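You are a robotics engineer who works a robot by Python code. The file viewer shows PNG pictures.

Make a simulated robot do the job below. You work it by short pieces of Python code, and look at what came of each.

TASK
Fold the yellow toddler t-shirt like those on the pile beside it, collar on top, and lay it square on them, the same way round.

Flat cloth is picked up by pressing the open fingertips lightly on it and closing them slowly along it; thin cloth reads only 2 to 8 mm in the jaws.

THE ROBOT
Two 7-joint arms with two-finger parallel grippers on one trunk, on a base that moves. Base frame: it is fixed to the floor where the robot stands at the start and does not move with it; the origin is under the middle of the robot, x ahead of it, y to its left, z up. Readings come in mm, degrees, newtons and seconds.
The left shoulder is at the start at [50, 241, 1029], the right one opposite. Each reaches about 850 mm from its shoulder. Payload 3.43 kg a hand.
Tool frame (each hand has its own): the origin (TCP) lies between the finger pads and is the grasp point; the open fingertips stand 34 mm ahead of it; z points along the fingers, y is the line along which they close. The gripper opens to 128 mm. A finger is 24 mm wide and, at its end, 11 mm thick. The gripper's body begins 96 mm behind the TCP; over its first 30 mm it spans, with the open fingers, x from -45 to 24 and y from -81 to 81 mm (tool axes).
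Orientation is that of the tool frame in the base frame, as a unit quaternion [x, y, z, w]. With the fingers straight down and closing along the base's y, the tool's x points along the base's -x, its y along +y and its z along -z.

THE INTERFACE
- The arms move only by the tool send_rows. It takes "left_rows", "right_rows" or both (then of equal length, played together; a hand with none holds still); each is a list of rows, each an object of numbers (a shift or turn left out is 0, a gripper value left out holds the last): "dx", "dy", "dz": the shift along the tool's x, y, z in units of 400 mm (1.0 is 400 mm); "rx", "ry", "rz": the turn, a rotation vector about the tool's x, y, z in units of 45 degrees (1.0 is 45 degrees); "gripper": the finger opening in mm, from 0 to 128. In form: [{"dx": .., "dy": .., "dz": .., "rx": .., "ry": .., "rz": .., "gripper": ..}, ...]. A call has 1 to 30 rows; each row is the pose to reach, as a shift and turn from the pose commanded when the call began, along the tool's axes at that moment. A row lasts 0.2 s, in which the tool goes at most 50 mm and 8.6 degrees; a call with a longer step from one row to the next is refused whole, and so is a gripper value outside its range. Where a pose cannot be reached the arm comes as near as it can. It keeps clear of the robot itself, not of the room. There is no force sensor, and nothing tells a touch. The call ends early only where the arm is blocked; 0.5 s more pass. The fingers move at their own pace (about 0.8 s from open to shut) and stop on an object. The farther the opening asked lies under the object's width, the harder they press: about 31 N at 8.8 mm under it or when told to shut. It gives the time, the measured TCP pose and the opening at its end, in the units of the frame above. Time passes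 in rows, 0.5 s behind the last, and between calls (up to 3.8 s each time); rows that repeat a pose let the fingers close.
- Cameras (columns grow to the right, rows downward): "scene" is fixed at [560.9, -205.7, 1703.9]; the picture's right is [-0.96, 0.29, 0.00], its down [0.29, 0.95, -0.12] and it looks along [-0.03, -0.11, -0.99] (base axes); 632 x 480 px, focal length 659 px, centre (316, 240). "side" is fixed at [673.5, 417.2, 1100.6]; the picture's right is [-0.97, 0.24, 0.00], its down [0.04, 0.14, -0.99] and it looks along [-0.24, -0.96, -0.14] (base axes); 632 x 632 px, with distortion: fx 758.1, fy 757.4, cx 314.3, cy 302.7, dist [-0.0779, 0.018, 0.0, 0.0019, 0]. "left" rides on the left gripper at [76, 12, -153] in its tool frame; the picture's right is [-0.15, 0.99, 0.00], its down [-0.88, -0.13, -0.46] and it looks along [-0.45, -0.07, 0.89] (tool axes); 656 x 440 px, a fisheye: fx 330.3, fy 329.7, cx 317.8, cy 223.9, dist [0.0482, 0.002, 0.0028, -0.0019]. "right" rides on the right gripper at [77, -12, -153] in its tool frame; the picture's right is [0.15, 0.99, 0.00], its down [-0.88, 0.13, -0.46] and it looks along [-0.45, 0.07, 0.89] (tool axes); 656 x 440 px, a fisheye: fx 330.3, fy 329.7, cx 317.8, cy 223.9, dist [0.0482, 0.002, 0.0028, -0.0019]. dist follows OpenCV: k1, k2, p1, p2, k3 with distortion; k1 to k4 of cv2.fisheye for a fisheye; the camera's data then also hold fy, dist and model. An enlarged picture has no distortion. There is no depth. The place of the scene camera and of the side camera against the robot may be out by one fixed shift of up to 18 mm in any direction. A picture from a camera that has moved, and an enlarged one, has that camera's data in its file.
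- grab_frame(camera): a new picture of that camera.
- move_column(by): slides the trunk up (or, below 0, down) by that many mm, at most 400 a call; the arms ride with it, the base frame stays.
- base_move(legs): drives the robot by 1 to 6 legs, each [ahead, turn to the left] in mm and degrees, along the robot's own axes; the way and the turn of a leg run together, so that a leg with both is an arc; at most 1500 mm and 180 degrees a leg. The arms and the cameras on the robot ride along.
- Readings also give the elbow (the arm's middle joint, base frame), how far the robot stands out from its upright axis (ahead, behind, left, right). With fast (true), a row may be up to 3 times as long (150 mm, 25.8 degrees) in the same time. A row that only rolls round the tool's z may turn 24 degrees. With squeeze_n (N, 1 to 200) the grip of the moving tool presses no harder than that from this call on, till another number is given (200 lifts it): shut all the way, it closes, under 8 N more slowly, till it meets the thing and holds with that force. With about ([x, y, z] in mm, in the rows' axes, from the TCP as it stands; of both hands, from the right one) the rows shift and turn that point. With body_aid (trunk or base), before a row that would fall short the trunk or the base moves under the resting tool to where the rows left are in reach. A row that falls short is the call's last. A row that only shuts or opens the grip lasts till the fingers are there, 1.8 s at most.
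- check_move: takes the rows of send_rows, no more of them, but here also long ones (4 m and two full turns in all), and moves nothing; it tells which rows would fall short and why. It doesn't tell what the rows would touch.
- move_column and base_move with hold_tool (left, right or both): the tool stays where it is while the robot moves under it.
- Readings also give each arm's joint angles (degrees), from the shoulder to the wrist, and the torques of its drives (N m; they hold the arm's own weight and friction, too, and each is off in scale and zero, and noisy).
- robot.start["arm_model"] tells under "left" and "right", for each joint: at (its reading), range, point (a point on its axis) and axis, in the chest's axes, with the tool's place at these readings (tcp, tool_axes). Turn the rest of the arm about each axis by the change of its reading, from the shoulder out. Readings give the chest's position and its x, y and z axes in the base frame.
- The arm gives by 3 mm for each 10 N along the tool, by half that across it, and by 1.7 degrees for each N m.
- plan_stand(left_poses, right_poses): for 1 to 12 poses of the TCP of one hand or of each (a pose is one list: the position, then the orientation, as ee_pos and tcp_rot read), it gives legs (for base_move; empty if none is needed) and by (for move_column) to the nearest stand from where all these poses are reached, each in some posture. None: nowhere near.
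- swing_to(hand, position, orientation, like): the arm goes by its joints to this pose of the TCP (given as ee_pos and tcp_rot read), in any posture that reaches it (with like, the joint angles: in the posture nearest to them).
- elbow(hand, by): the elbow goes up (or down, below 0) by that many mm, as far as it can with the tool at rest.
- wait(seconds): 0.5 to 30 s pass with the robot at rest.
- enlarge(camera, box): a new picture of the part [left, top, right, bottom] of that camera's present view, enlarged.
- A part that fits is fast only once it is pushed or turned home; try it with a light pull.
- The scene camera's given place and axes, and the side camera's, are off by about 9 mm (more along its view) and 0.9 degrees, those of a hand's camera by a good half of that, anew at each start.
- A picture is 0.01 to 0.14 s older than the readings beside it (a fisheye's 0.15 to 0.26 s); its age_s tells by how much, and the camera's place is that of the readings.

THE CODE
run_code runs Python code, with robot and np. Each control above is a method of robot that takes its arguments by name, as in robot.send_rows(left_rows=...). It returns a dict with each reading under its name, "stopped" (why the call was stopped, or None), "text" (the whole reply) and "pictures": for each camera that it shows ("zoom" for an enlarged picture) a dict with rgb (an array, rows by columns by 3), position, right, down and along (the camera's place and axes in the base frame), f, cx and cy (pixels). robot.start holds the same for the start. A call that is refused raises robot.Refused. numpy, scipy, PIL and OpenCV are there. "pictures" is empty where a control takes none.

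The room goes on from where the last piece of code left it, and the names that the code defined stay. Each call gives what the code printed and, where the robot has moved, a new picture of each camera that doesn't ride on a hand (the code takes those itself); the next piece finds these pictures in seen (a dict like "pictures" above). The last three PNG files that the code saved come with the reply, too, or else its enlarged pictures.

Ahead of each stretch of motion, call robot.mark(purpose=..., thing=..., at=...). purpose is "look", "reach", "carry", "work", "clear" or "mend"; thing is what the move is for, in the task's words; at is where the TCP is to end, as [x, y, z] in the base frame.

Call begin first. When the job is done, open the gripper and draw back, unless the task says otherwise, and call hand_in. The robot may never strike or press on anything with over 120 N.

Request:
begin()

```text
The code runs in /workdir/runs/start0.
time: 0.0
left_ee_pos: [365.2, -74.0, 1125.0]
left_tcp_rot: [0.0, 1.0, 0.0, -0.001]
left_gripper_width: 128.0
left_joint angles: [129.0, -7.6, -76.7, 56.6, -58.8, 115.1, -104.1]
left_joint torques: [13.73, 4.82, 3.27, -1.85, -0.02, 0.04, 0.01]
left_elbow: [284.0, 181.0, 1224.0]
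right_ee_pos: [326.5, -389.7, 1036.9]
right_tcp_rot: [0.001, 1.0, 0.0, 0.0]
right_gripper_width: 128.0
right_joint angles: [-1.2, 116.6, 30.0, 106.4, -54.9, 106.6, -150.8]
right_joint torques: [5.31, 8.07, 5.32, -3.14, -0.02, 0.06, 0.05]
right_elbow: [70.0, -514.0, 1176.0]
trunk travel left (down, up): [-200.0, 201.0]
robot x, y, heading: [-3.2, -0.1, -0.1]
stands out: [410.0, 280.0, 300.0, 590.0]
chest position: [-0.0, 0.0, 1028.8]
chest axes: [[1.0, 0.0, 0.0], [0.0, 1.0, 0.0], [0.0, 0.0, 1.0]]
at 0 s; pictures: scene, side
```

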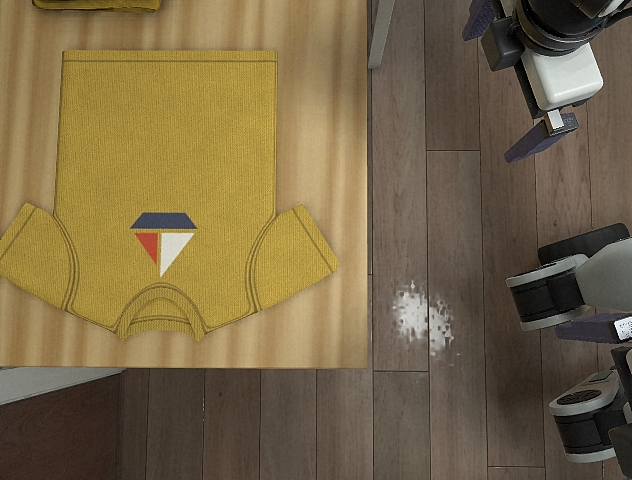

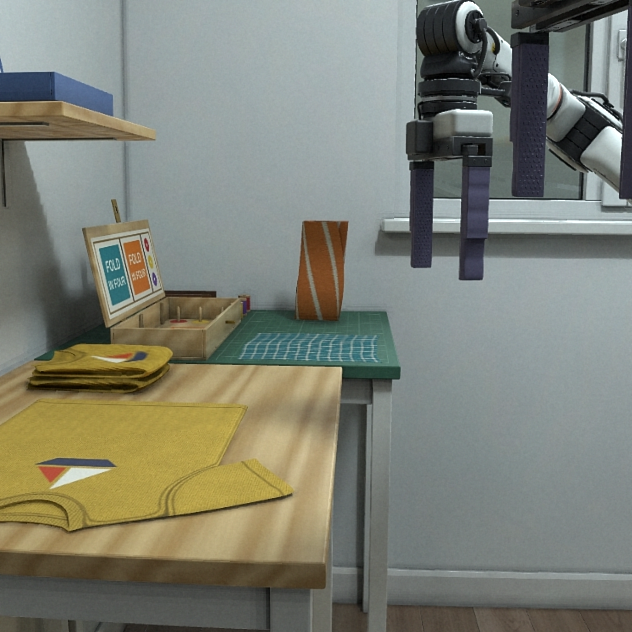

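```python
import numpy as np, cv2
from PIL import Image
print(robot.start.keys())
print(robot.start['arm_model'])
for k,v in robot.start['pictures'].items():
    print(k,{a:(b if a!='rgb' else b.shape) for a,b in v.items()})
z=robot.enlarge(camera='side',box=[10,310,210,430]); Image.fromarray(z['pictures']['zoom']['rgb']).save('z1.png')
print({a:(b if a!='rgb' else b.shape) for a,b in z['pictures']['zoom'].items()})
l=robot.grab_frame(camera='left'); Image.fromarray(l['pictures']['left']['rgb']).save('l.png')
r=robot.grab_frame(camera='right'); Image.fromarray(r['pictures']['right']['rgb']).save('r.png')
print({a:(b if a!='rgb' else b.shape) for a,b in r['pictures']['right'].items()})
```

```text
dict_keys(['stopped', 'text', 'time', 'left_ee_pos', 'left_tcp_rot', 'left_gripper_width', 'left_joint angles', 'left_joint torques', 'left_elbow', 'right_ee_pos', 'right_tcp_rot', 'right_gripper_width', 'right_joint angles', 'right_joint torques', 'right_elbow', 'trunk travel left (down, up)', 'robot x, y, heading', 'stands out', 'chest position', 'chest axes', 'pictures', 'arm_model'])
{'left': {'at': [129.02, -7.55, -76.74, 56.62, -58.81, 115.13, -104.06], 'range': [[-66.0, 170.0], [-23.0, 147.0], [-147.0, 147.0], [2.0, 144.0], [-164.0, 164.0], [-115.0, 115.0], [-172.0, 172.0]], 'point': [[50.0, 176.7, 0.0], [50.0, 241.1, 0.0], [121.6, 228.9, 58.0], [283.9, 181.1, 195.4], [320.6, 105.2, 245.6], [365.5, -73.9, 332.3], [365.4, -73.9, 277.3]], 'axis': [[0.0, -1.0, 0.0], [-0.6296, 0.0, 0.7769], [-0.7702, 0.1314, -0.6241], [0.5893, -0.2274, -0.7752], [-0.2202, 0.878, -0.425], [0.9701, 0.2426, -0.0016], [0.0015, 0.0007, 1.0]], 'slides': [False, False, False, False, False, False, False], 'tcp': [365.2, -74.0, 96.3], 'tool_axes': [[-1.0, 0.0004, 0.0015], [0.0004, 1.0, -0.0007], [-0.0015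, -0.0007, -1.0]]}, 'right': {'at': [-1.15, 116.63, 29.97, 106.36, -54.91, 106.58, -150.77], 'range': [[-66.0, 170.0], [-23.0, 147.0], [-147.0, 147.0], [2.0, 144.0], [-164.0, 164.0], [-115.0, 115.0], [-172.0, 172.0]], 'point': [[50.0, -176.8, 0.0], [50.0, -241.2, 0.0], [50.8, -324.3, 41.7], [70.3, -513.8, 147.5], [155.8, -484.9, 185.9], [326.5, -389.7, 244.1], [326.5, -389.7, 189.1]], 'axis': [[0.0, -1.0, 0.0], [-0.9998, 0.0, 0.0201], [0.009, -0.8939, 0.4481], [-0.4838, 0.3883, 0.7843], [0.8371, 0.4666, 0.2854], [-0.4869, 0.8734, 0.0001], [0.0, 0.0001, -1.0]], 'slides': [False, False, False, False, False, False, False], 'tcp': [326.5, -389.7, 8.1], 'tool_axes': [[-1.0, 0.0016, 0.0], [0.0016, 1.0, 0.0001], [0.0, 0.0001, -1.0]]}}
scene {'position': array([ 560.9, -205.7, 1703.9]), 'right': array([-0.9565,  0.2918,  0.    ]), 'down': array([ 0.2898,  0.9499, -0.1166]), 'along': array([-0.034 , -0.1116, -0.9932]), 'f': 659.4, 'cx': 316.0, 'cy': 240.0, 'age_s': 0.068, 'rgb': (480, 632, 3)}
right {'position': array([ 249.3, -401.3, 1190. ]), 'right': array([-0.1442,  0.9895, -0.0014]), 'down': array([0.8799, 0.1289, 0.4574]), 'along': array([ 0.4528,  0.0647, -0.8893]), 'f': 330.3, 'cx': 317.8, 'cy': 223.9, 'fy': 329.7, 'dist': array([ 0.0482,  0.002 ,  0.0028, -0.0019]), 'model': 'fisheye', 'age_s': 0.231, 'rgb': (440, 656, 3)}
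left {'position': array([ 289.2,  -62.6, 1278.3]), 'right': array([ 1.471e-01,  9.891e-01, -6.000e-04]), 'down': array([ 0.8798, -0.1305,  0.4572]), 'along': array([ 0.4522, -0.0678, -0.8894]), 'f': 330.3, 'cx': 317.8, 'cy': 223.9, 'fy': 329.7, 'dist': array([ 0.0482,  0.002 ,  0.0028, -0.0019]), 'model': 'fisheye', 'age_s': 0.233, 'rgb': (440, 656, 3)}
side {'position': array([ 673.5,  417.2, 1100.6]), 'right': array([-0.9696,  0.2449,  0.    ]), 'down': array([ 0.035 ,  0.1384, -0.9898]), 'along': array([-0.2424, -0.9596, -0.1428]), 'f': 758.1, 'cx': 314.3, 'cy': 302.7, 'fy': 757.4, 'dist': array([-0.0779,  0.018 ,  0.    ,  0.0019,  0.    ]), 'model': 'radial', 'age_s': 0.08, 'rgb': (632, 632, 3)}
{'position': array([ 673.5,  417.2, 1100.6]), 'right': array([-0.9696,  0.2449,  0.    ]), 'down': array([ 0.035 ,  0.1384, -0.9898]), 'along': array([-0.2424, -0.9596, -0.1428]), 'f': 2337.0, 'cx': 954.2, 'cy': 105.0, 'age_s': 0.08, 'rgb': (632, 632, 3)}
{'position': array([ 249.3, -401.3, 1190. ]), 'right': array([-0.1442,  0.9895, -0.0014]), 'down': array([0.8799, 0.1289, 0.4574]), 'along': array([ 0.4528,  0.0647, -0.8893]), 'f': 330.3, 'cx': 317.8, 'cy': 223.9, 'fy': 329.7, 'dist': array([ 0.0482,  0.002 ,  0.0028, -0.0019]), 'model': 'fisheye', 'age_s': 0.231, 'rgb': (440, 656, 3)}
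at 0 s; pictures: z1.png, l.png, r.png
```

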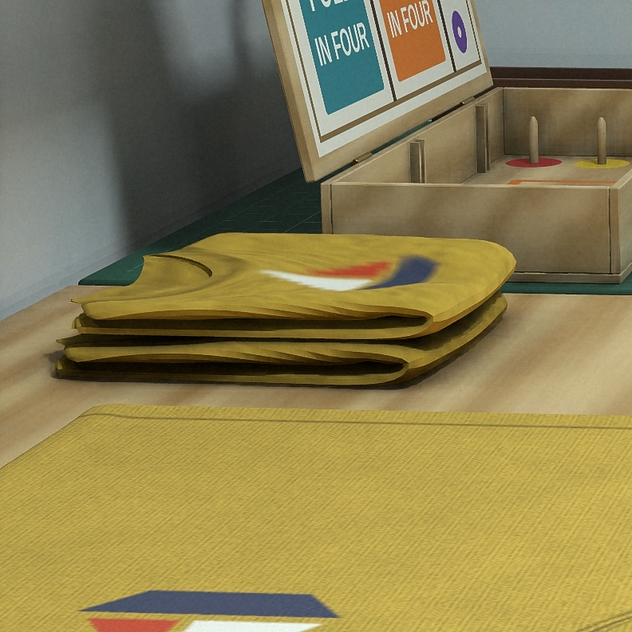

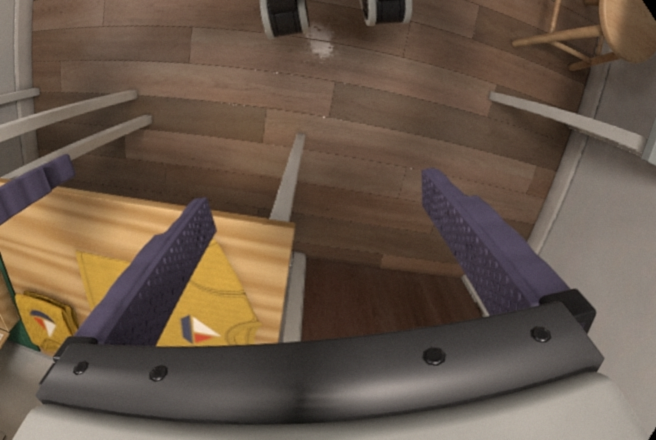

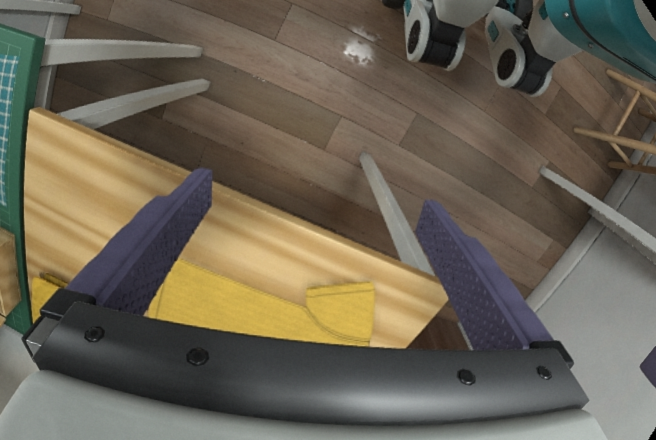

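```python
def zoom(cam,box,name):
    z=robot.enlarge(camera=cam,box=box); p=z['pictures']['zoom']; Image.fromarray(p['rgb']).save(name); return p
zs1=zoom('side',[20,315,105,400],'z1.png')
zs2=zoom('side',[95,315,180,400],'z2.png')
zs3=zoom('scene',[20,0,180,100],'z3.png')
```

```text
at 0 s; pictures: z1.png, z2.png, z3.png
```

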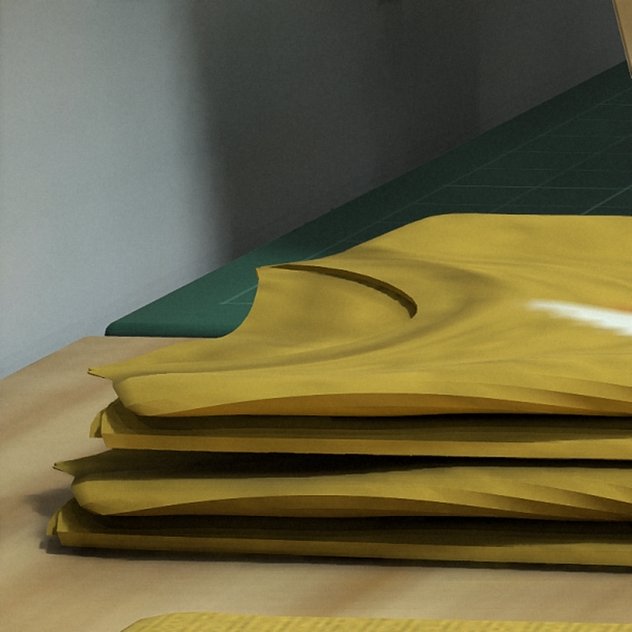

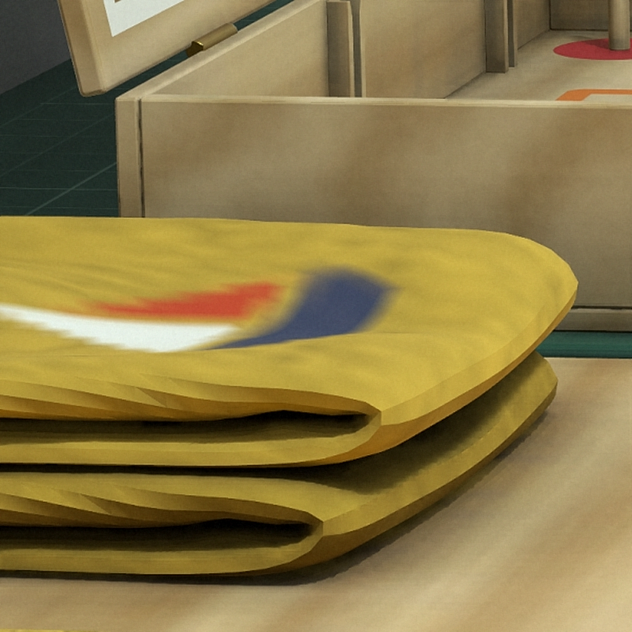

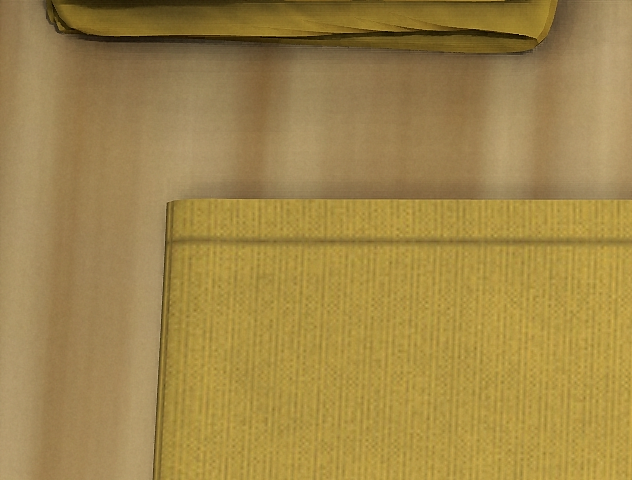

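```python
zs4=zoom('side',[0,430,130,560],'z1.png')
zs5=zoom('side',[150,390,310,550],'z2.png')
zs6=zoom('scene',[0,30,370,380],'z3.png')
```

```text
at 0 s; pictures: z1.png, z2.png, z3.png
```

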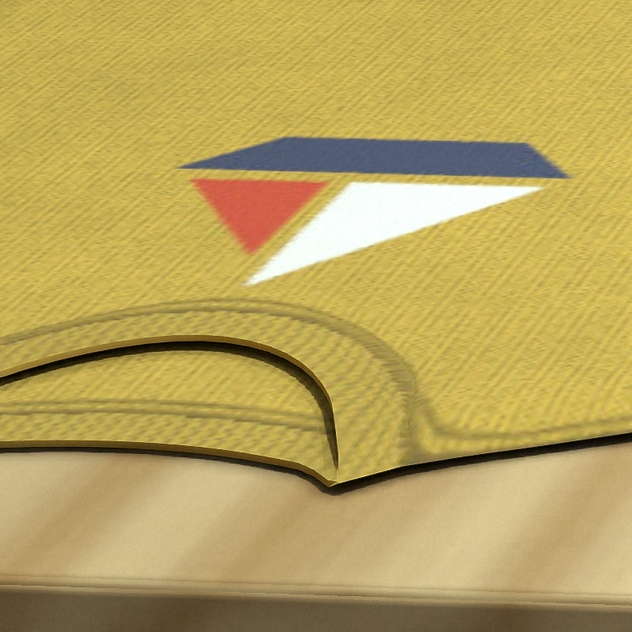

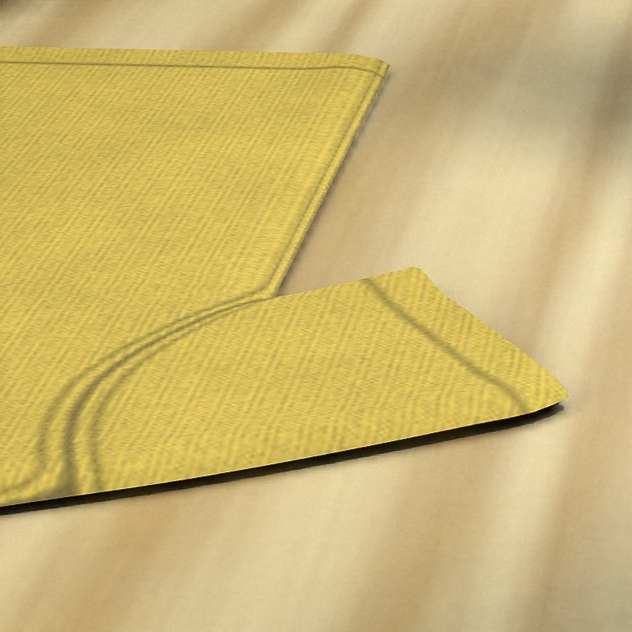

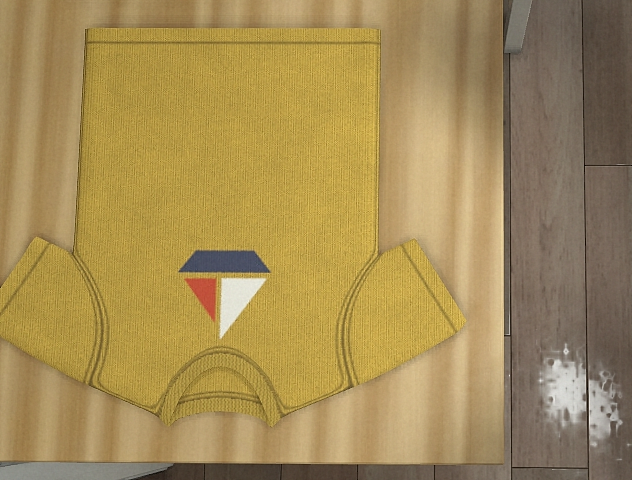

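```python
from scipy.spatial.transform import Rotation as Rot
from scipy.optimize import least_squares
def Kd(p):
    return np.array([[p['f'],0,p['cx']],[0,p.get('fy',p['f']),p['cy']],[0,0,1.]])
def RR(p):
    M=np.array([p['right'],p['down'],p['along']],float); U,_,Vt=np.linalg.svd(M); return U@Vt
def ray(p,px):
    px=np.array(px,float).reshape(1,1,2)
    if p.get('model')=='fisheye': n=cv2.fisheye.undistortPoints(px,Kd(p),np.array(p['dist'],float)).ravel()
    elif 'dist' in p: n=cv2.undistortPoints(px,Kd(p),np.array(p['dist'],float)).ravel()
    else: n=np.array([(px[0,0,0]-p['cx'])/p['f'],(px[0,0,1]-p['cy'])/p['f']])
    d=RR(p).T@np.array([n[0],n[1],1.]); return np.array(p['position'],float),d/np.linalg.norm(d)
def proj(p,X):
    X=np.atleast_2d(np.array(X,float)); c=(X-p['position'])@RR(p).T
    if p.get('model')=='fisheye':
        r=np.hypot(c[:,0],c[:,1]); th=np.arctan2(r,c[:,2]); k=p['dist']
        td=th*(1+k[0]*th**2+k[1]*th**4+k[2]*th**6+k[3]*th**8); s=td/np.maximum(r,1e-9)
        return np.c_[p['f']*c[:,0]*s+p['cx'],p['fy']*c[:,1]*s+p['cy']]
    x=c[:,0]/c[:,2]; y=c[:,1]/c[:,2]
    if 'dist' in p:
        k1,k2,p1,p2,k3=p['dist']; r2=x*x+y*y; f=1+k1*r2+k2*r2*r2+k3*r2**3
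        x,y=x*f+2*p1*x*y+p2*(r2+2*x*x), y*f+p1*(r2+2*y*y)+2*p2*x*y
    return np.c_[p['f']*x+p['cx'],p.get('fy',p['f'])*y+p['cy']]
def onz(p,px,z):
    o,d=ray(p,px); return o+d*(z-o[2])/d[2]
def tri(*obs):
    A=np.zeros((3,3));b=np.zeros(3);rs=[ray(p,px) for p,px in obs]
    for o,d in rs:
        M=np.eye(3)-np.outer(d,d);A+=M;b+=M@o
    X=np.linalg.solve(A,b); return X,[round(float(np.linalg.norm(np.cross(X-o,d))),1) for o,d in rs]
np.set_printoptions(precision=1,suppress=True,linewidth=150)
S0=robot.start['pictures']['scene'];D0=robot.start['pictures']['side'];L0=l['pictures']['left'];R0=r['pictures']['right']
print('table corner',tri((S0,(367,368)),(D0,(326,563))),tri((L0,(295,224)),(R0,(449,291))),tri((S0,(367,368)),(L0,(295,224)),(R0,(449,291)),(D0,(326,563))))
print('sleeve top',tri((zs6,(465,325)),(zs5,(568,398))),tri((zs6,(465,325)),(zs5,(568,398)),(R0,(375,283))))
print('sleeve low',tri((zs6,(415,238)),(zs5,(418,266))),tri((zs6,(415,238)),(zs5,(418,266)),(R0,(307,287))))
print('hem near',tri((zs6,(380,28)),(zs5,(389,63))),tri((zs6,(380,28)),(zs5,(389,63)),(R0,(179,261))))
print('sail tip',tri((zs6,(220,340)),(zs4,(243,286))))
print('hem far',tri((zs6,(86,28)),(D0,(38,400))),tri((zs6,(86,28)),(D0,(38,400)),(L0,(79,253))))
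for n,p in (('l',L0),('r',R0)):
    Image.fromarray(p['rgb']).resize((1312,880),Image.BICUBIC).save(n+'.png')
zl=zoom('left',[0,240,130,370],'z1.png')
```

```text
table corner (array([ 521.3, -123.2,  811. ]), [6.1, 6.1]) (array([ 541.2, -140.2,  784. ]), [5.7, 5.7]) (array([ 524.9, -136. ,  804. ]), [17.6, 0.8, 18.5, 0.9])
sleeve top (array([ 516.6, -262.4,  814.9]), [5.3, 5.3]) (array([ 518.4, -270.1,  812.8]), [11.2, 2.1, 10.1])
sleeve low (array([ 538.2, -359.3,  817. ]), [4.8, 4.8]) (array([ 539. , -367. ,  814.9]), [9.9, 2.8, 8.4])
hem near (array([ 509.9, -580.2,  811.9]), [5.6, 5.6]) (array([ 514.9, -565.4,  822.7]), [13.0, 6.8, 9.5])
sail tip (array([ 750.2, -317.3,  816.6]), [4.3, 4.3])
hem far (array([ 796.4, -666.2,  814.7]), [3.6, 3.6]) (array([ 731.4, -705.5,  751.7]), [76.6, 90.5, 161.9])
at 0 s; pictures: l.png, r.png, z1.png
```

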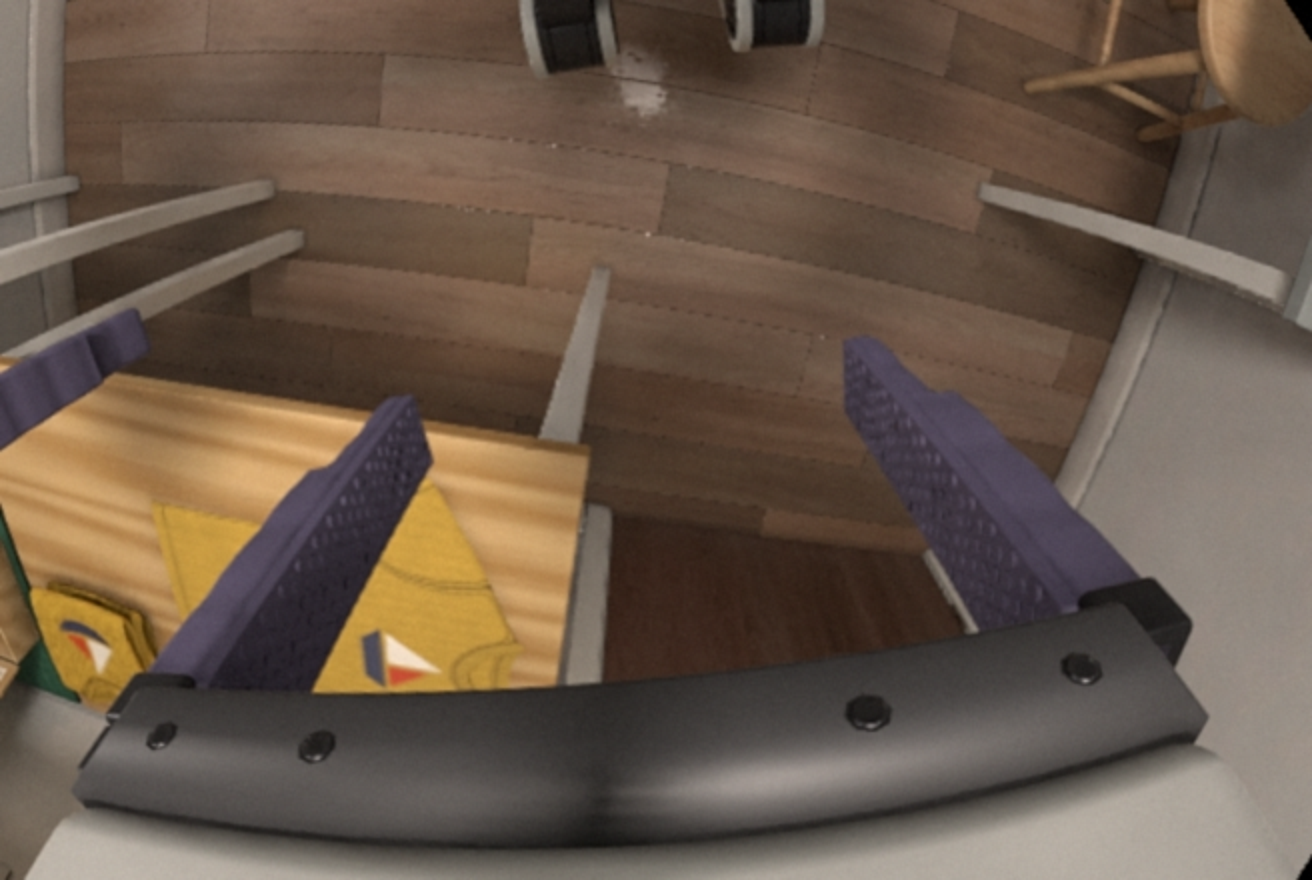

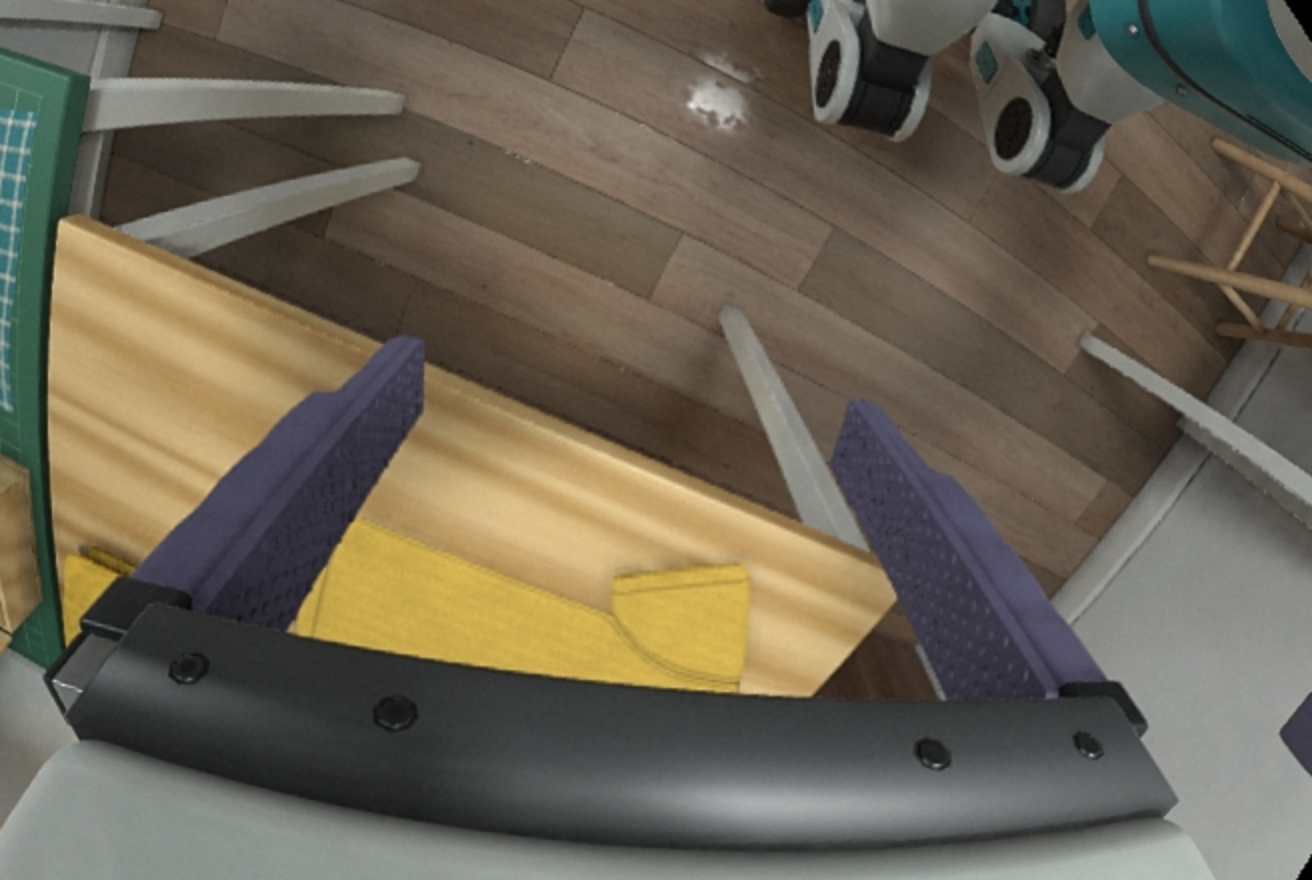

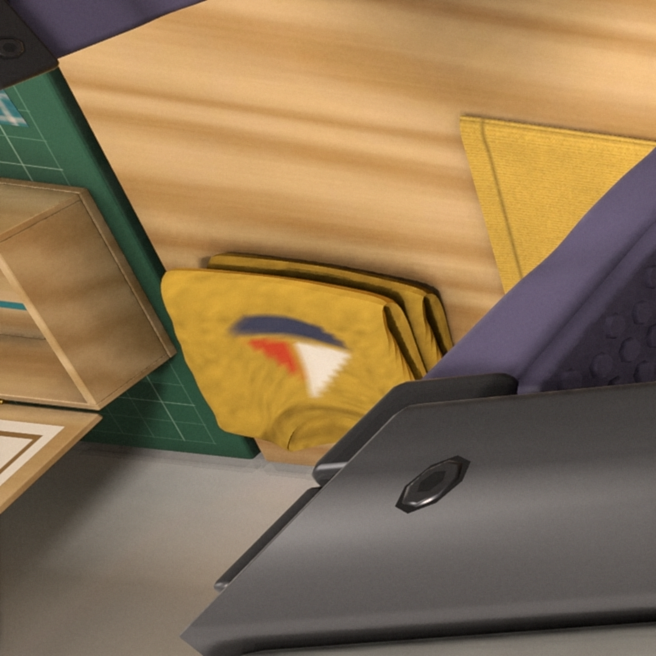

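```python
import time
zr1=zoom('right',[150,230,470,370],'z1.png')
zl2=zoom('left',[160,200,320,360],'z2.png')
zr2=zoom('right',[0,80,160,340],'z3.png')
```

```text
at 0 s; pictures: z1.png, z2.png, z3.png
```

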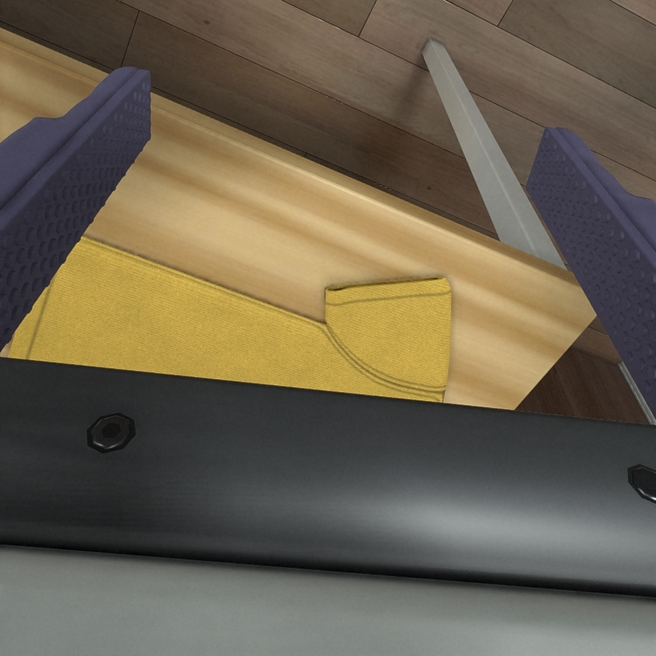

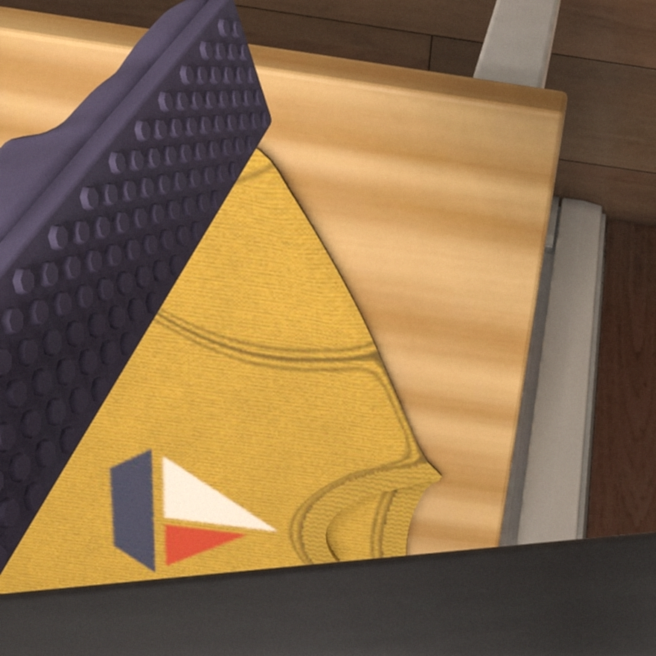

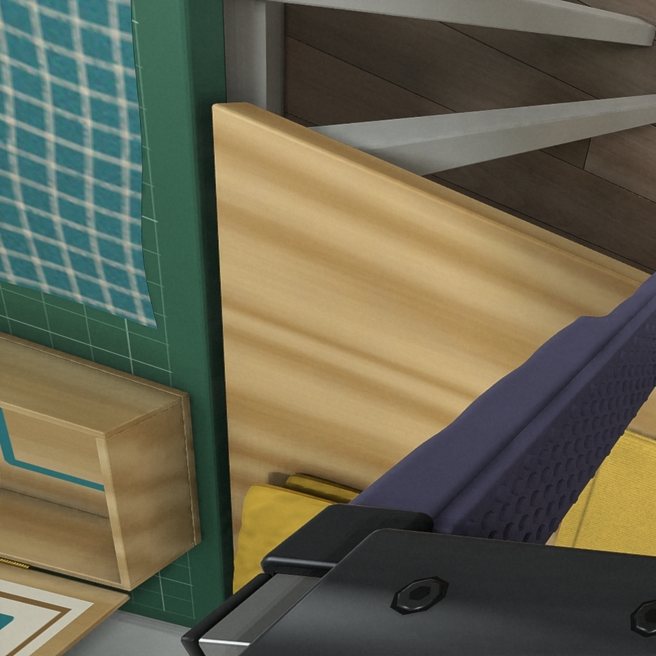

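```python
zf1=zoom('side',[390,170,570,300],'z1.png')
zf2=zoom('scene',[440,0,632,180],'z2.png')
zf3=zoom('side',[0,300,420,632],'z3.png')
def qR(q): return Rot.from_quat(q).as_matrix()
st=robot.start
for h in ('left','right'):
    P=np.array(st[h+'_ee_pos']);M=qR(st[h+'_tcp_rot'])
    for sy in (-1,1):
        pts=[P+M@np.array([sx*12,sy*yy,34]) for sx in (-1,1) for yy in (64,75)]
        print(h,sy,'side',proj(zf1,pts).round(0).tolist(),'scene',proj(zf2,pts).round(0).tolist())
```

```text
left -1 side [[394.0, 216.0], [371.0, 215.0], [488.0, 215.0], [464.0, 215.0]] scene [[355.0, 879.0], [345.0, 848.0], [421.0, 859.0], [410.0, 828.0]]
left 1 side [[731.0, 227.0], [769.0, 228.0], [845.0, 226.0], [884.0, 227.0]] scene [[480.0, 1245.0], [491.0, 1277.0], [547.0, 1224.0], [558.0, 1256.0]]
right -1 side [[53.0, 453.0], [42.0, 449.0], [116.0, 451.0], [104.0, 448.0]] scene [[127.0, 115.0], [119.0, 91.0], [182.0, 99.0], [174.0, 75.0]]
right 1 side [[202.0, 495.0], [217.0, 499.0], [274.0, 493.0], [289.0, 497.0]] scene [[225.0, 403.0], [233.0, 428.0], [280.0, 386.0], [289.0, 412.0]]
at 0 s; pictures: z1.png, z2.png, z3.png
```

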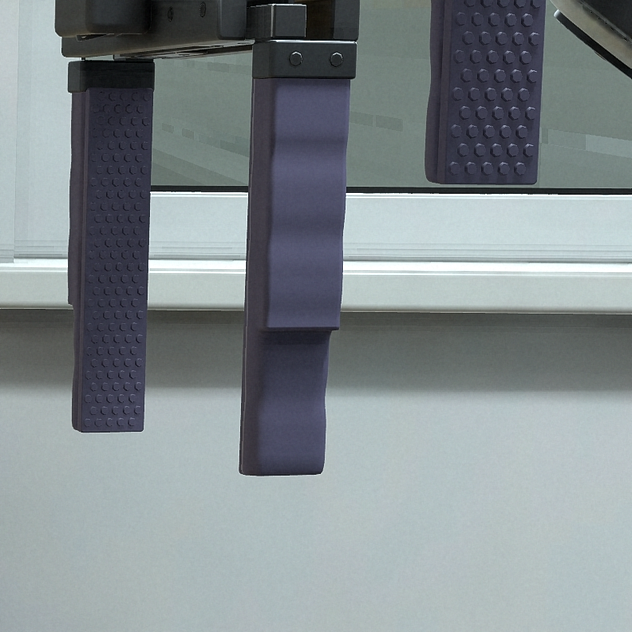

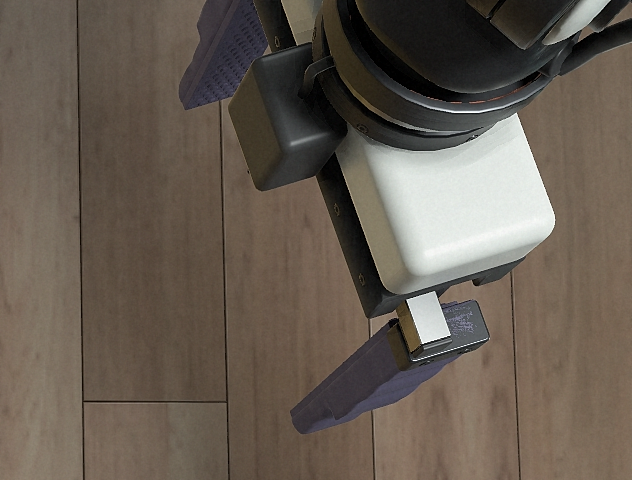

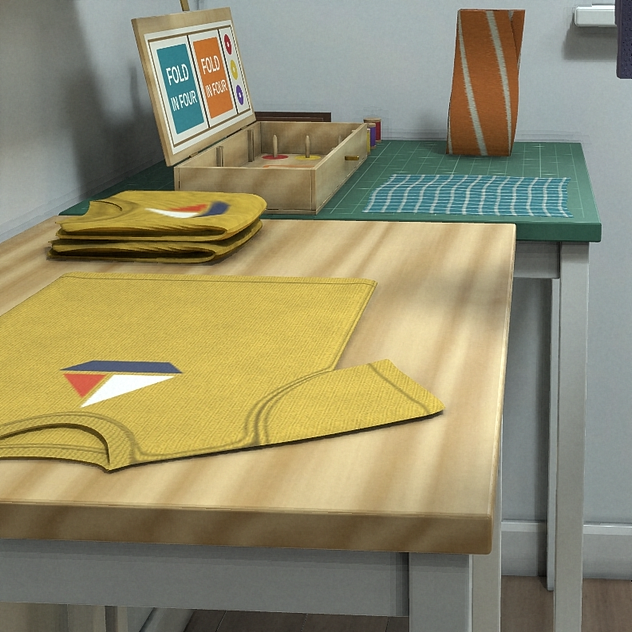

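```python
# camera corrections: per camera 6 params (shift, rotvec) ; fixed cams in base axes, hand cams in camera axes
CAL={k:np.zeros(6) for k in ('scene','side','left','right')}
def corr(p,name,c=None,Mcam=None):
    c=CAL[name] if c is None else c
    q=dict(p); M=RR(p)
    if name in('scene','side'):
        dR=Rot.from_rotvec(np.radians(c[3:])).as_matrix(); q['position']=np.array(p['position'])+c[:3]
    else:
        B=p['B'] # tool axes in base
        dR=Rot.from_rotvec(B@np.radians(c[3:])).as_matrix(); q['position']=np.array(p['position'])+B@c[:3]
    M2=M@dR.T; q['right'],q['down'],q['along']=M2; return q
for p in (L0,zl,zl2): p['B']=qR(st['left_tcp_rot'])
for p in (R0,zr1,zr2): p['B']=qR(st['right_tcp_rot'])
def tip(h,sx,sy,yy,s=st):
    return np.array(s[h+'_ee_pos'])+qR(s[h+'_tcp_rot'])@np.array([sx*12,sy*yy,34])
OBS=[] # (cam,pic,px,point name or xyz, sigma px)
def ob(n,*a):
    for cam,p,px in a: OBS.append((cam,p,px,n))
ob('slvT',('scene',zs6,(465,325)),('side',zs5,(568,398)),('right',zr1,(451,280)))
ob('slvL',('scene',zs6,(415,238.5)),('side',zs5,(418,266)),('right',zr1,(325,290)))
ob('pit',('scene',zs6,(377,255)),('side',zs5,(277,295)),('right',zr1,(326,322)))
ob('hemN',('scene',zs6,(380.5,28)),('side',zs5,(389,63)),('left',zl,(460,117)))
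ob('sail',('scene',zs6,(220,340)),('side',zs4,(243,286)),('left',zl2,(278,531)))
ob('sailW',('scene',zs6,(266,279)),('side',zs4,(546,187)),('left',zl2,(163,455)))
ob('hullN',('scene',zs6,(271,272)),('side',zs4,(572,178)),('left',zl2,(152,449)))
ob('hullF',('scene',zs6,(178,272)),('side',zs4,(176,168)),('left',zl2,(155,572)))
ob('neckN',('scene',zs6,(276,428)),('side',zs4,(335,485)),('left',zl2,(442,477)))
ob('shN',('scene',zs6,(353,387)),('side',zs5,(74,495)),('left',zl2,(378,352)))
ob('hemF',('scene',zs6,(86,28)),('side',zf3,(62,273)))
ob('tabNL',('scene',zs6,(503,464)),('side',zf3,(491,516)),('left',zl2,(563,113)))
ob('tabNR',('side',zf3,(516,224)),('right',zr2,(213,105)),('left',zl,(58,62)))
ob(tip('right',0,-1,64),('side',zf1,(113,432)))
ob(tip('right',0,1,75),('side',zf1,(284,475)))
ob(tip('left',0,-1,64),('side',zf1,(492,184)))
ob(tip('right',-1,-1,64),('scene',zf2,(186,110)))
ob(tip('right',-1,1,75),('scene',zf2,(299,434)))
FLAT=['slvT','slvL','pit','hemN','sail','sailW','hullN','hullF','neckN','shN','hemF']
TAB=['tabNL','tabNR']
def BA(verbose=True):
    names=sorted({o[3] for o in OBS if isinstance(o[3],str)})
    X0=[tri(*[(corr(o[1],o[0]),o[2]) for o in OBS if isinstance(o[3],str) and o[3]==n])[0] for n in names]
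    cams=list(CAL)
    def res(x):
        c={k:x[6*i:6*i+6] for i,k in enumerate(cams)}; sh=x[24:27]; zt=x[27]; P=dict(zip(names,x[28:].reshape(-1,3))); r=[]
        for cam,p,px,n in OBS:
            X=P[n] if isinstance(n,str) else n
            q=corr(p,cam,c[cam]); d=np.linalg.norm(X-q['position'])
            sig=np.hypot(1.0,p['f']*(0.5 if isinstance(n,str) else 1.5)/d)
            r+=list((proj(q,X)[0]-px)/sig)
        for k in('scene','side'): r+=list((c[k][:3]-sh)/7)+list(c[k][3:]/0.6)
        for k in('left','right'): r+=list(c[k][:3]/3.5)+list(c[k][3:]/0.35)
        r+=list(sh/10)
        r+=[(P[n][2]-zt-5)/1.0 for n in FLAT if n in P]+[(P[n][2]-zt)/1.0 for n in TAB if n in P]
        return np.array(r)
    s=least_squares(res,np.r_[np.concatenate([CAL[k] for k in cams]),np.zeros(3),800,np.ravel(X0)],loss='soft_l1')
    x=s.x; C=np.linalg.pinv(s.jac.T@s.jac)
    for i,k in enumerate(cams): CAL[k]=x[6*i:6*i+6]
    P=dict(zip(names,x[28:].reshape(-1,3)))
    if verbose:
        for k in cams: print(k,np.round(CAL[k],2).tolist())
        print('zt',x[27],np.sqrt(C[27,27]),'cost',s.cost); 
        rr=res(x)[:2*len(OBS)].reshape(-1,2)
        for o,e in zip(OBS,rr):
            if np.abs(e).max()>1.5: print('  res',o[0],o[3],e)
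    return P,x[27]
PT,ZT=BA()
for k,v in PT.items(): print(k,v)
```

```text
scene [14.98, -14.79, -17.07, 0.2, -0.17, -0.22]
side [6.5, -13.87, -2.86, 0.32, -0.2, -0.11]
left [-1.27, 5.48, -1.85, 0.0, 0.11, 0.01]
right [-31.97, -10.7, 28.59, 0.11, -0.1, -5.0]
zt 804.7499045614223 3.012595435836982 cost 184.89996212815907
  res right slvT [2.  0.1]
  res right slvL [-0.4 -6.5]
  res scene pit [2.2 3. ]
  res right pit [-3.   0.3]
  res scene neckN [-3.5 -0.2]
  res side tabNR [-41.3   0.8]
  res left tabNR [ -0.3 -78.1]
hemF [ 806.  -672.   809.9]
hemN [ 521.3 -586.1  805.1]
hullF [ 781.7 -405.7  810.1]
hullN [ 695.  -377.8  809.8]
neckN [ 736.  -232.7  809.4]
pit [ 590.  -359.4  809.5]
sail [ 760.5 -329.1  810.7]
sailW [ 700.5 -373.5  809.8]
shN [ 650.8 -246.3  809. ]
slvL [ 550.5 -366.3  811.4]
slvT [ 528.7 -273.6  808.5]
tabNL [ 534.8 -133.   805. ]
tabNR [ 384.  -780.9  805.5]
at 0 s; pictures: none, as the robot has not moved
```

```python
OBS=[o for o in OBS if not(isinstance(o[3],str) and o[3]=='tabNR' and o[0]=='left')]
for k in CAL: CAL[k]=np.zeros(6)
PT,ZT=BA()
for k,v in PT.items(): print(k,v)
print({a:b for a,b in zr1.items() if a!='rgb'})
```

```text
scene [13.55, -11.75, -16.83, -0.05, -0.32, -0.11]
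side [11.26, -5.48, -8.32, 0.07, 0.31, -0.11]
left [-0.52, 2.08, -0.11, 0.04, 0.31, -0.54]
right [0.39, 2.5, 2.08, -0.23, 0.01, -0.01]
zt 799.1356846727364 2.5680051772929544 cost 20.383602260433978
  res scene pit [ 1.8 -0.5]
  res right pit [0.1 2. ]
  res scene neckN [-4.  -0.2]
hemF [ 809.7 -676.6  804.5]
hemN [ 522.8 -587.4  803. ]
hullF [ 784.9 -406.7  804.5]
hullN [ 697.4 -379.3  804.5]
neckN [ 738.8 -233.4  802.9]
pit [ 590.6 -365.2  803.3]
sail [ 763.5 -330.1  804.7]
sailW [ 703.  -374.9  804.4]
shN [ 652.5 -247.6  803.1]
slvL [ 551.  -370.4  806.3]
slvT [ 529.4 -272.5  804.5]
tabNL [ 534.8 -134.3  799.1]
tabNR [ 324.2 -804.8  799. ]
{'position': array([ 249.3, -401.3, 1190. ]), 'right': array([-0.1,  1. , -0. ]), 'down': array([0.9, 0.1, 0.5]), 'along': array([ 0.5,  0.1, -0.9]), 'f': 592.5, 'cx': 346.4, 'cy': 171.2, 'age_s': 0.231, 'B': array([[-1.,  0.,  0.],
       [ 0.,  1.,  0.],
       [ 0.,  0., -1.]])}
at 0 s; pictures: none, as the robot has not moved
```

```python
O=PT['tabNL'].copy(); O[2]=0
eV=PT['tabNL']-PT['tabNR']; eV[2]=0; eV/=np.linalg.norm(eV); eU=np.array([eV[1],-eV[0],0]); 
TH=np.degrees(np.arctan2(eU[1],eU[0])); print('table heading',TH)
TM=np.array([eU,eV,[0,0,1]]).T
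def toT(X): return (np.array(X)-O)@TM
def frT(T): return O+np.array(T,float)@TM.T
for k,v in PT.items(): print(k,toT(v))
cs=lambda p:corr(p,'scene'); cd=lambda p:corr(p,'side'); cl=lambda p:corr(p,'left'); cr=lambda p:corr(p,'right')
def ortho(p,z,Ur=(-40,600),Vr=(-760,40),s=1.4,grid=50,name=None):
    # picture: up = +U, left = +V
    U=np.arange(Ur[1],Ur[0],-1/s);V=np.arange(Vr[1],Vr[0],-1/s)
    VV,UU=np.meshgrid(V,U); X=frT(np.c_[UU.ravel(),VV.ravel(),np.full(UU.size,z)])
    px=proj(p,X).astype(np.float32).reshape(UU.shape+(2,))
    im=cv2.remap(np.ascontiguousarray(p['rgb']),px[...,0],px[...,1],cv2.INTER_CUBIC)
    if grid:
        ov=im.copy()
        for u in range(int(np.ceil(Ur[0]/grid))*grid,Ur[1],grid):
            y=int(round((Ur[1]-u)*s)); cv2.line(ov,(0,y),(im.shape[1],y),(0,0,255),1); cv2.putText(im,str(u),(2,y-2),0,0.4,(255,255,255),1); cv2.putText(ov,str(u),(2,y-2),0,0.4,(255,255,255),1)
        for v in range(int(np.ceil(Vr[0]/grid))*grid,Vr[1],grid):
            x=int(round((Vr[1]-v)*s)); cv2.line(ov,(x,0),(x,im.shape[0]),(0,0,255),1); cv2.putText(im,str(v),(x+2,12),0,0.4,(255,255,255),1); cv2.putText(ov,str(v),(x+2,12),0,0.4,(255,255,255),1)
        im=cv2.addWeighted(im,0.72,ov,0.28,0)
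    if name: Image.fromarray(im).save(name)
    return im
ortho(cs(S0),ZT+5,name='o1.png')
ortho(cl(zl),ZT+45,Ur=(200,560),Vr=(-760,-420),s=2.5,name='o2.png')
zp=zoom('side',[20,300,190,420],'z1.png')
print(toT(D0['position']),toT([0,0,0]))
```

```text
table heading -17.4425860149104
hemF [ 424.8 -435.   804.5]
hemN [ 124.4 -435.9  803. ]
hullF [ 320.2 -184.9  804.5]
hullN [ 228.5 -185.   804.5]
neckN [224.3 -33.4 802.9]
pit [ 122.5 -203.6  803.3]
sail [ 276.8 -118.2  804.7]
sailW [ 232.6 -179.2  804.4]
shN [146.2 -72.8 803.1]
slvL [  86.2 -220.4  806.3]
slvT [  36.3 -133.5  804.5]
tabNL [  0.    0.  799.1]
tabNR [   0.  -702.8  799. ]
[ -33.   567.7 1100.6] [-550.5  -32.2    0. ]
at 0 s; pictures: o1.png, o2.png, z1.png
```

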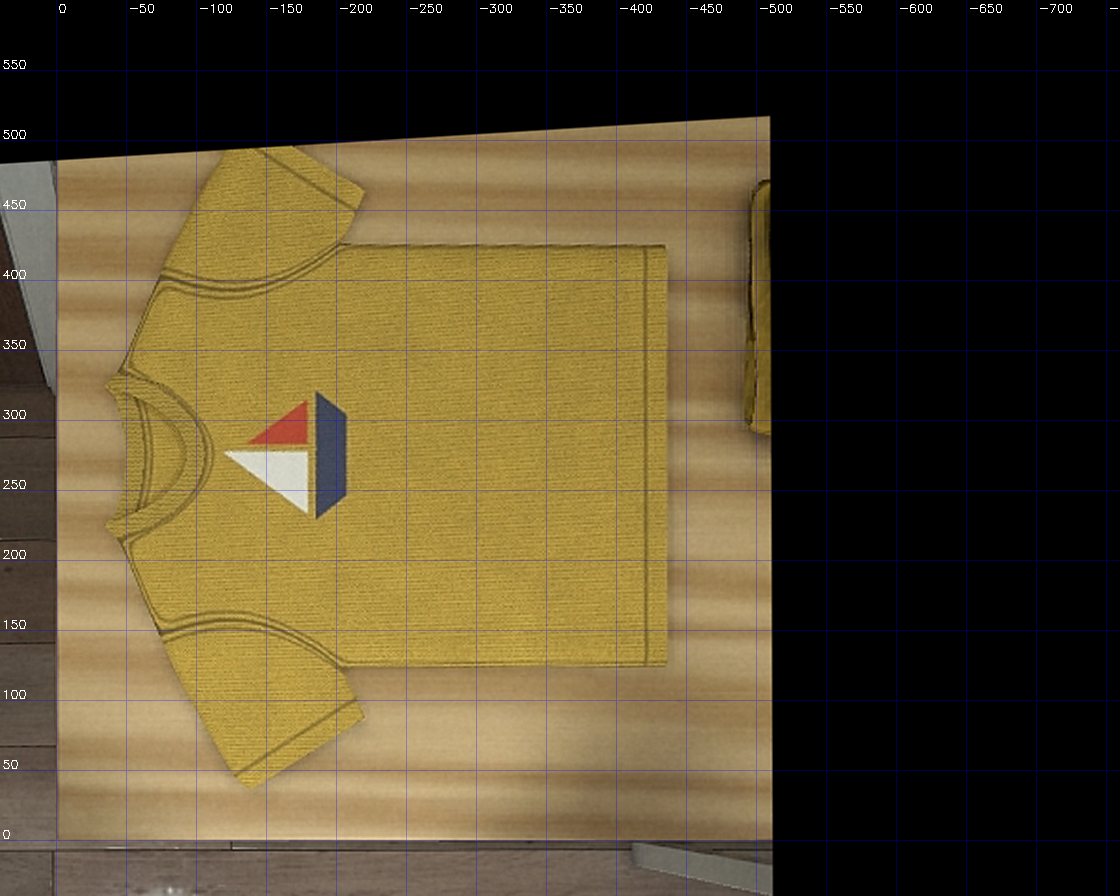

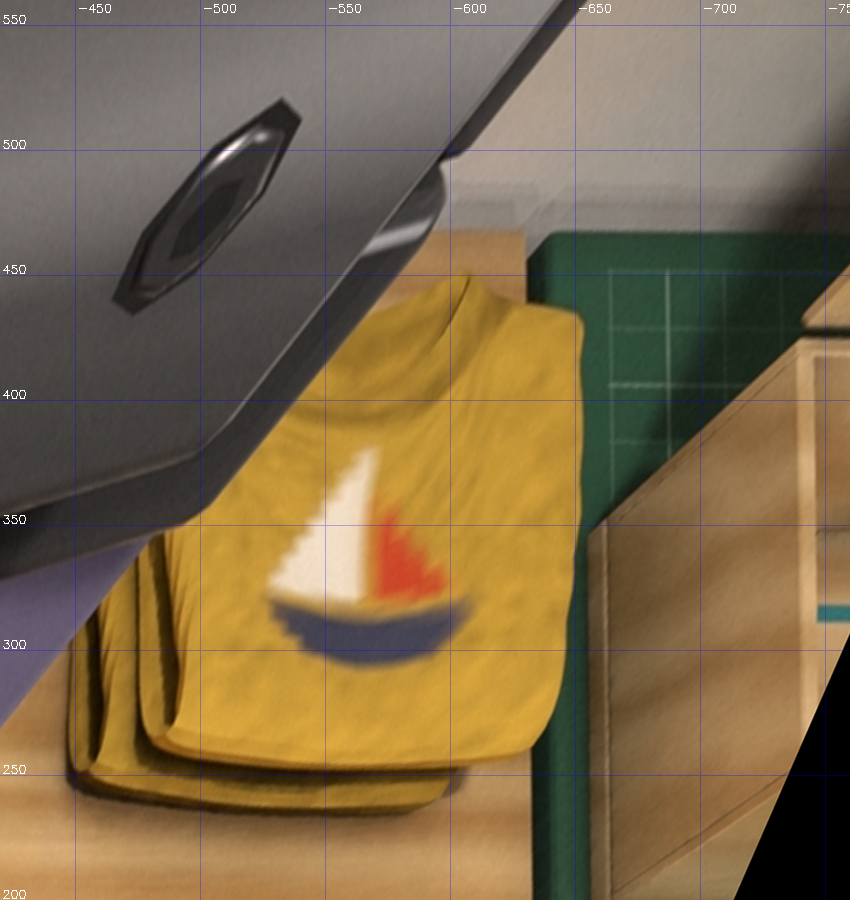

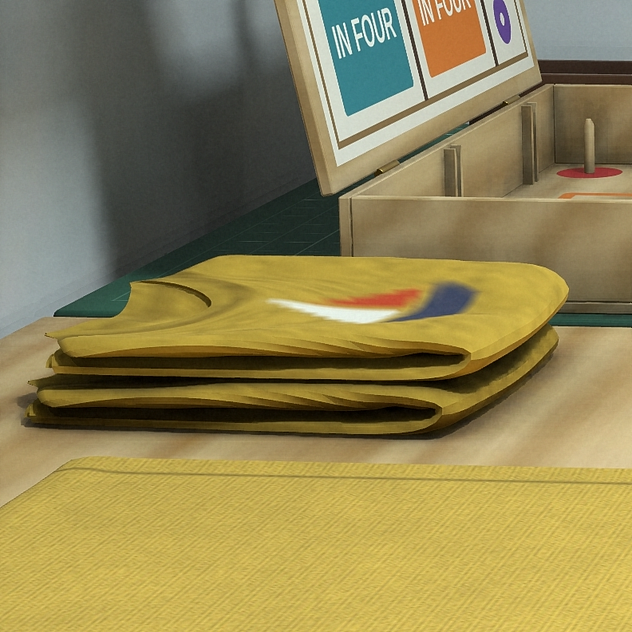

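```python
zp_=cd(zp); zl_=cl(zl)
for n,a,b in [('sail tip',(267,299),(314,399)),('white corner',(362,323),(351,353)),('hull L',(392,321),(351,345)),('red corner',(421,289),(247,339)),('neck R',(131,281),(291,451)),('shoulder R',(214,256),(217,430)),('fold corner L',(471,360),(387,304)),('fold corner R',(566,288),(162,272)),('low fold L',(441,410),(428,291))]:
    X,e=tri((zp_,a),(zl_,b)); print(n,toT(X),e)
for n,a,z in [('bottom left',(25,420),ZT+3),('bottom fold',(425,435),ZT+2),('bottom fold R',(548,365),ZT+5),('table far R',(40,317),ZT)]: print(n,toT(onz(zp_,a,z)))
for z in (ZT+5,ZT+40,ZT+50):
    print(z,[toT(onz(cs(zs3),a,z)) for a in [(55,32),(535,52),(540,38),(70,36)]])
print(st['stands out'])
```

```text
sail tip [ 394.9 -578.6  836.9] [0.7, 0.7]
white corner [ 339.4 -537.7  835.6] [1.8, 1.8]
hull L [ 324.9 -530.8  838.8] [1.1, 1.1]
red corner [ 337.  -612.2  834.8] [1.2, 1.2]
neck R [ 472.3 -622.4  833.5] [1.7, 1.7]
shoulder R [ 452.6 -672.2  835.1] [2.0, 2.0]
fold corner L [ 284.1 -500.8  831. ] [0.2, 0.2]
fold corner R [ 284.7 -661.9  826.2] [0.4, 0.4]
low fold L [ 292.3 -490.   811.1] [2.5, 2.5]
bottom left [ 470.2 -502.4  802.1]
bottom fold [ 302.3 -495.3  801.1]
bottom fold R [ 279.4 -604.4  804.1]
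table far R [ 552.  -702.   799.1]
804.1356846727364 [array([ 468.1, -497.2,  804.1]), array([ 296.3, -490.3,  804.1]), array([ 294.7, -495.6,  804.1]), array([ 462.6, -495.7,  804.1])]
839.1356846727364 [array([ 452. , -480.1,  839.1]), array([ 287.1, -473.5,  839.1]), array([ 285.5, -478.6,  839.1]), array([ 446.8, -478.7,  839.1])]
849.1356846727364 [array([ 447.4, -475.3,  849.1]), array([ 284.4, -468.8,  849.1]), array([ 282.9, -473.7,  849.1]), array([ 442.3, -473.9,  849.1])]
[410.0, 280.0, 300.0, 590.0]
at 0 s; pictures: none, as the robot has not moved
```

```python
for z in (0,80,160):
    print(z,[onz(cs(S0),a,z) for a in [(506,280),(522,330),(549,405),(563,460),(540,250),(632,420)]])
print('legs',toT(onz(cr(R0),(364,155),0)),toT(onz(cr(R0),(208,84),0)),toT(onz(cr(R0),(201,51),0)),toT(onz(cl(L0),(300,135),0)),toT(onz(cl(L0),(150,119),0)), 'other',toT(onz(cl(L0),(492,96),0)),toT(onz(cr(R0),(542,170),0)))
print('stool',toT(onz(cl(L0),(513,43),0)),toT(onz(cr(R0),(575,130),0)))
za=zoom('right',[380,0,656,150],'z1.png')
zb=zoom('left',[220,0,460,100],'z2.png')
zc=zoom('side',[0,30,260,290],'z3.png')
for V in (0,-300,-600,-700,-900,-1200):
    for px in [(155,133),(60,103),(0,130)]:
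        o,d=ray(cd(D0),px); oT=toT(o); dT=d@TM; print(V,px,oT+dT*(V-oT[1])/dT[1],end=' ')
    print()
```

```text
0 [array([  92.3, -167.3,    0. ]), array([ 94.9, -35.7,   0. ]), array([ 91.4, 159.5,   0. ]), array([102.7, 295.3,   0. ]), array([ -16. , -214.5,    0. ]), array([-93.6, 254.4,   0. ])]
80 [array([ 115.2, -169.7,   80. ]), array([117.6, -44.3,  80. ]), array([114.3, 141.7,  80. ]), array([125., 271.,  80.]), array([  12. , -214.7,   80. ]), array([-61.9, 232.1,  80. ])]
160 [array([ 138.1, -172.1,  160. ]), array([140.4, -53. , 160. ]), array([137.3, 123.8, 160. ]), array([147.4, 246.7, 160. ]), array([  40. , -214.8,  160. ]), array([-30.2, 209.7, 160. ])]
legs [ 22.  -40.2   0. ] [  19.8 -665.9    0. ] [ -81.  -734.3    0. ] [ 12.4 -31.1   0. ] [  21.7 -658.2    0. ] other [-305.4  699.4    0. ] [-296.4  685.4    0. ]
stool [-542.4  733.5    0. ] [-529.2  726.3    0. ]
0 (155, 133) [ 130.    0. 1137.] 0 (60, 103) [ 202.8    0.  1160. ] 0 (0, 130) [ 251.     0.  1140.5] 
-300 (155, 133) [ 209.8 -300.  1160.7] -300 (60, 103) [ 321.2 -300.  1195.8] -300 (0, 130) [ 395.1 -300.  1166. ] 
-600 (155, 133) [ 289.6 -600.  1184.5] -600 (60, 103) [ 439.7 -600.  1231.7] -600 (0, 130) [ 539.1 -600.  1191.6] 
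-700 (155, 133) [ 316.3 -700.  1192.4] -700 (60, 103) [ 479.1 -700.  1243.7] -700 (0, 130) [ 587.1 -700.  1200.1] 
-900 (155, 133) [ 369.5 -900.  1208.2] -900 (60, 103) [ 558.1 -900.  1267.6] -900 (0, 130) [ 683.1 -900.  1217.2] 
-1200 (155, 133) [  449.3 -1200.   1231.9] -1200 (60, 103) [  676.6 -1200.   1303.5] -1200 (0, 130) [  827.2 -1200.   1242.7]
at 0 s; pictures: z1.png, z2.png, z3.png
```

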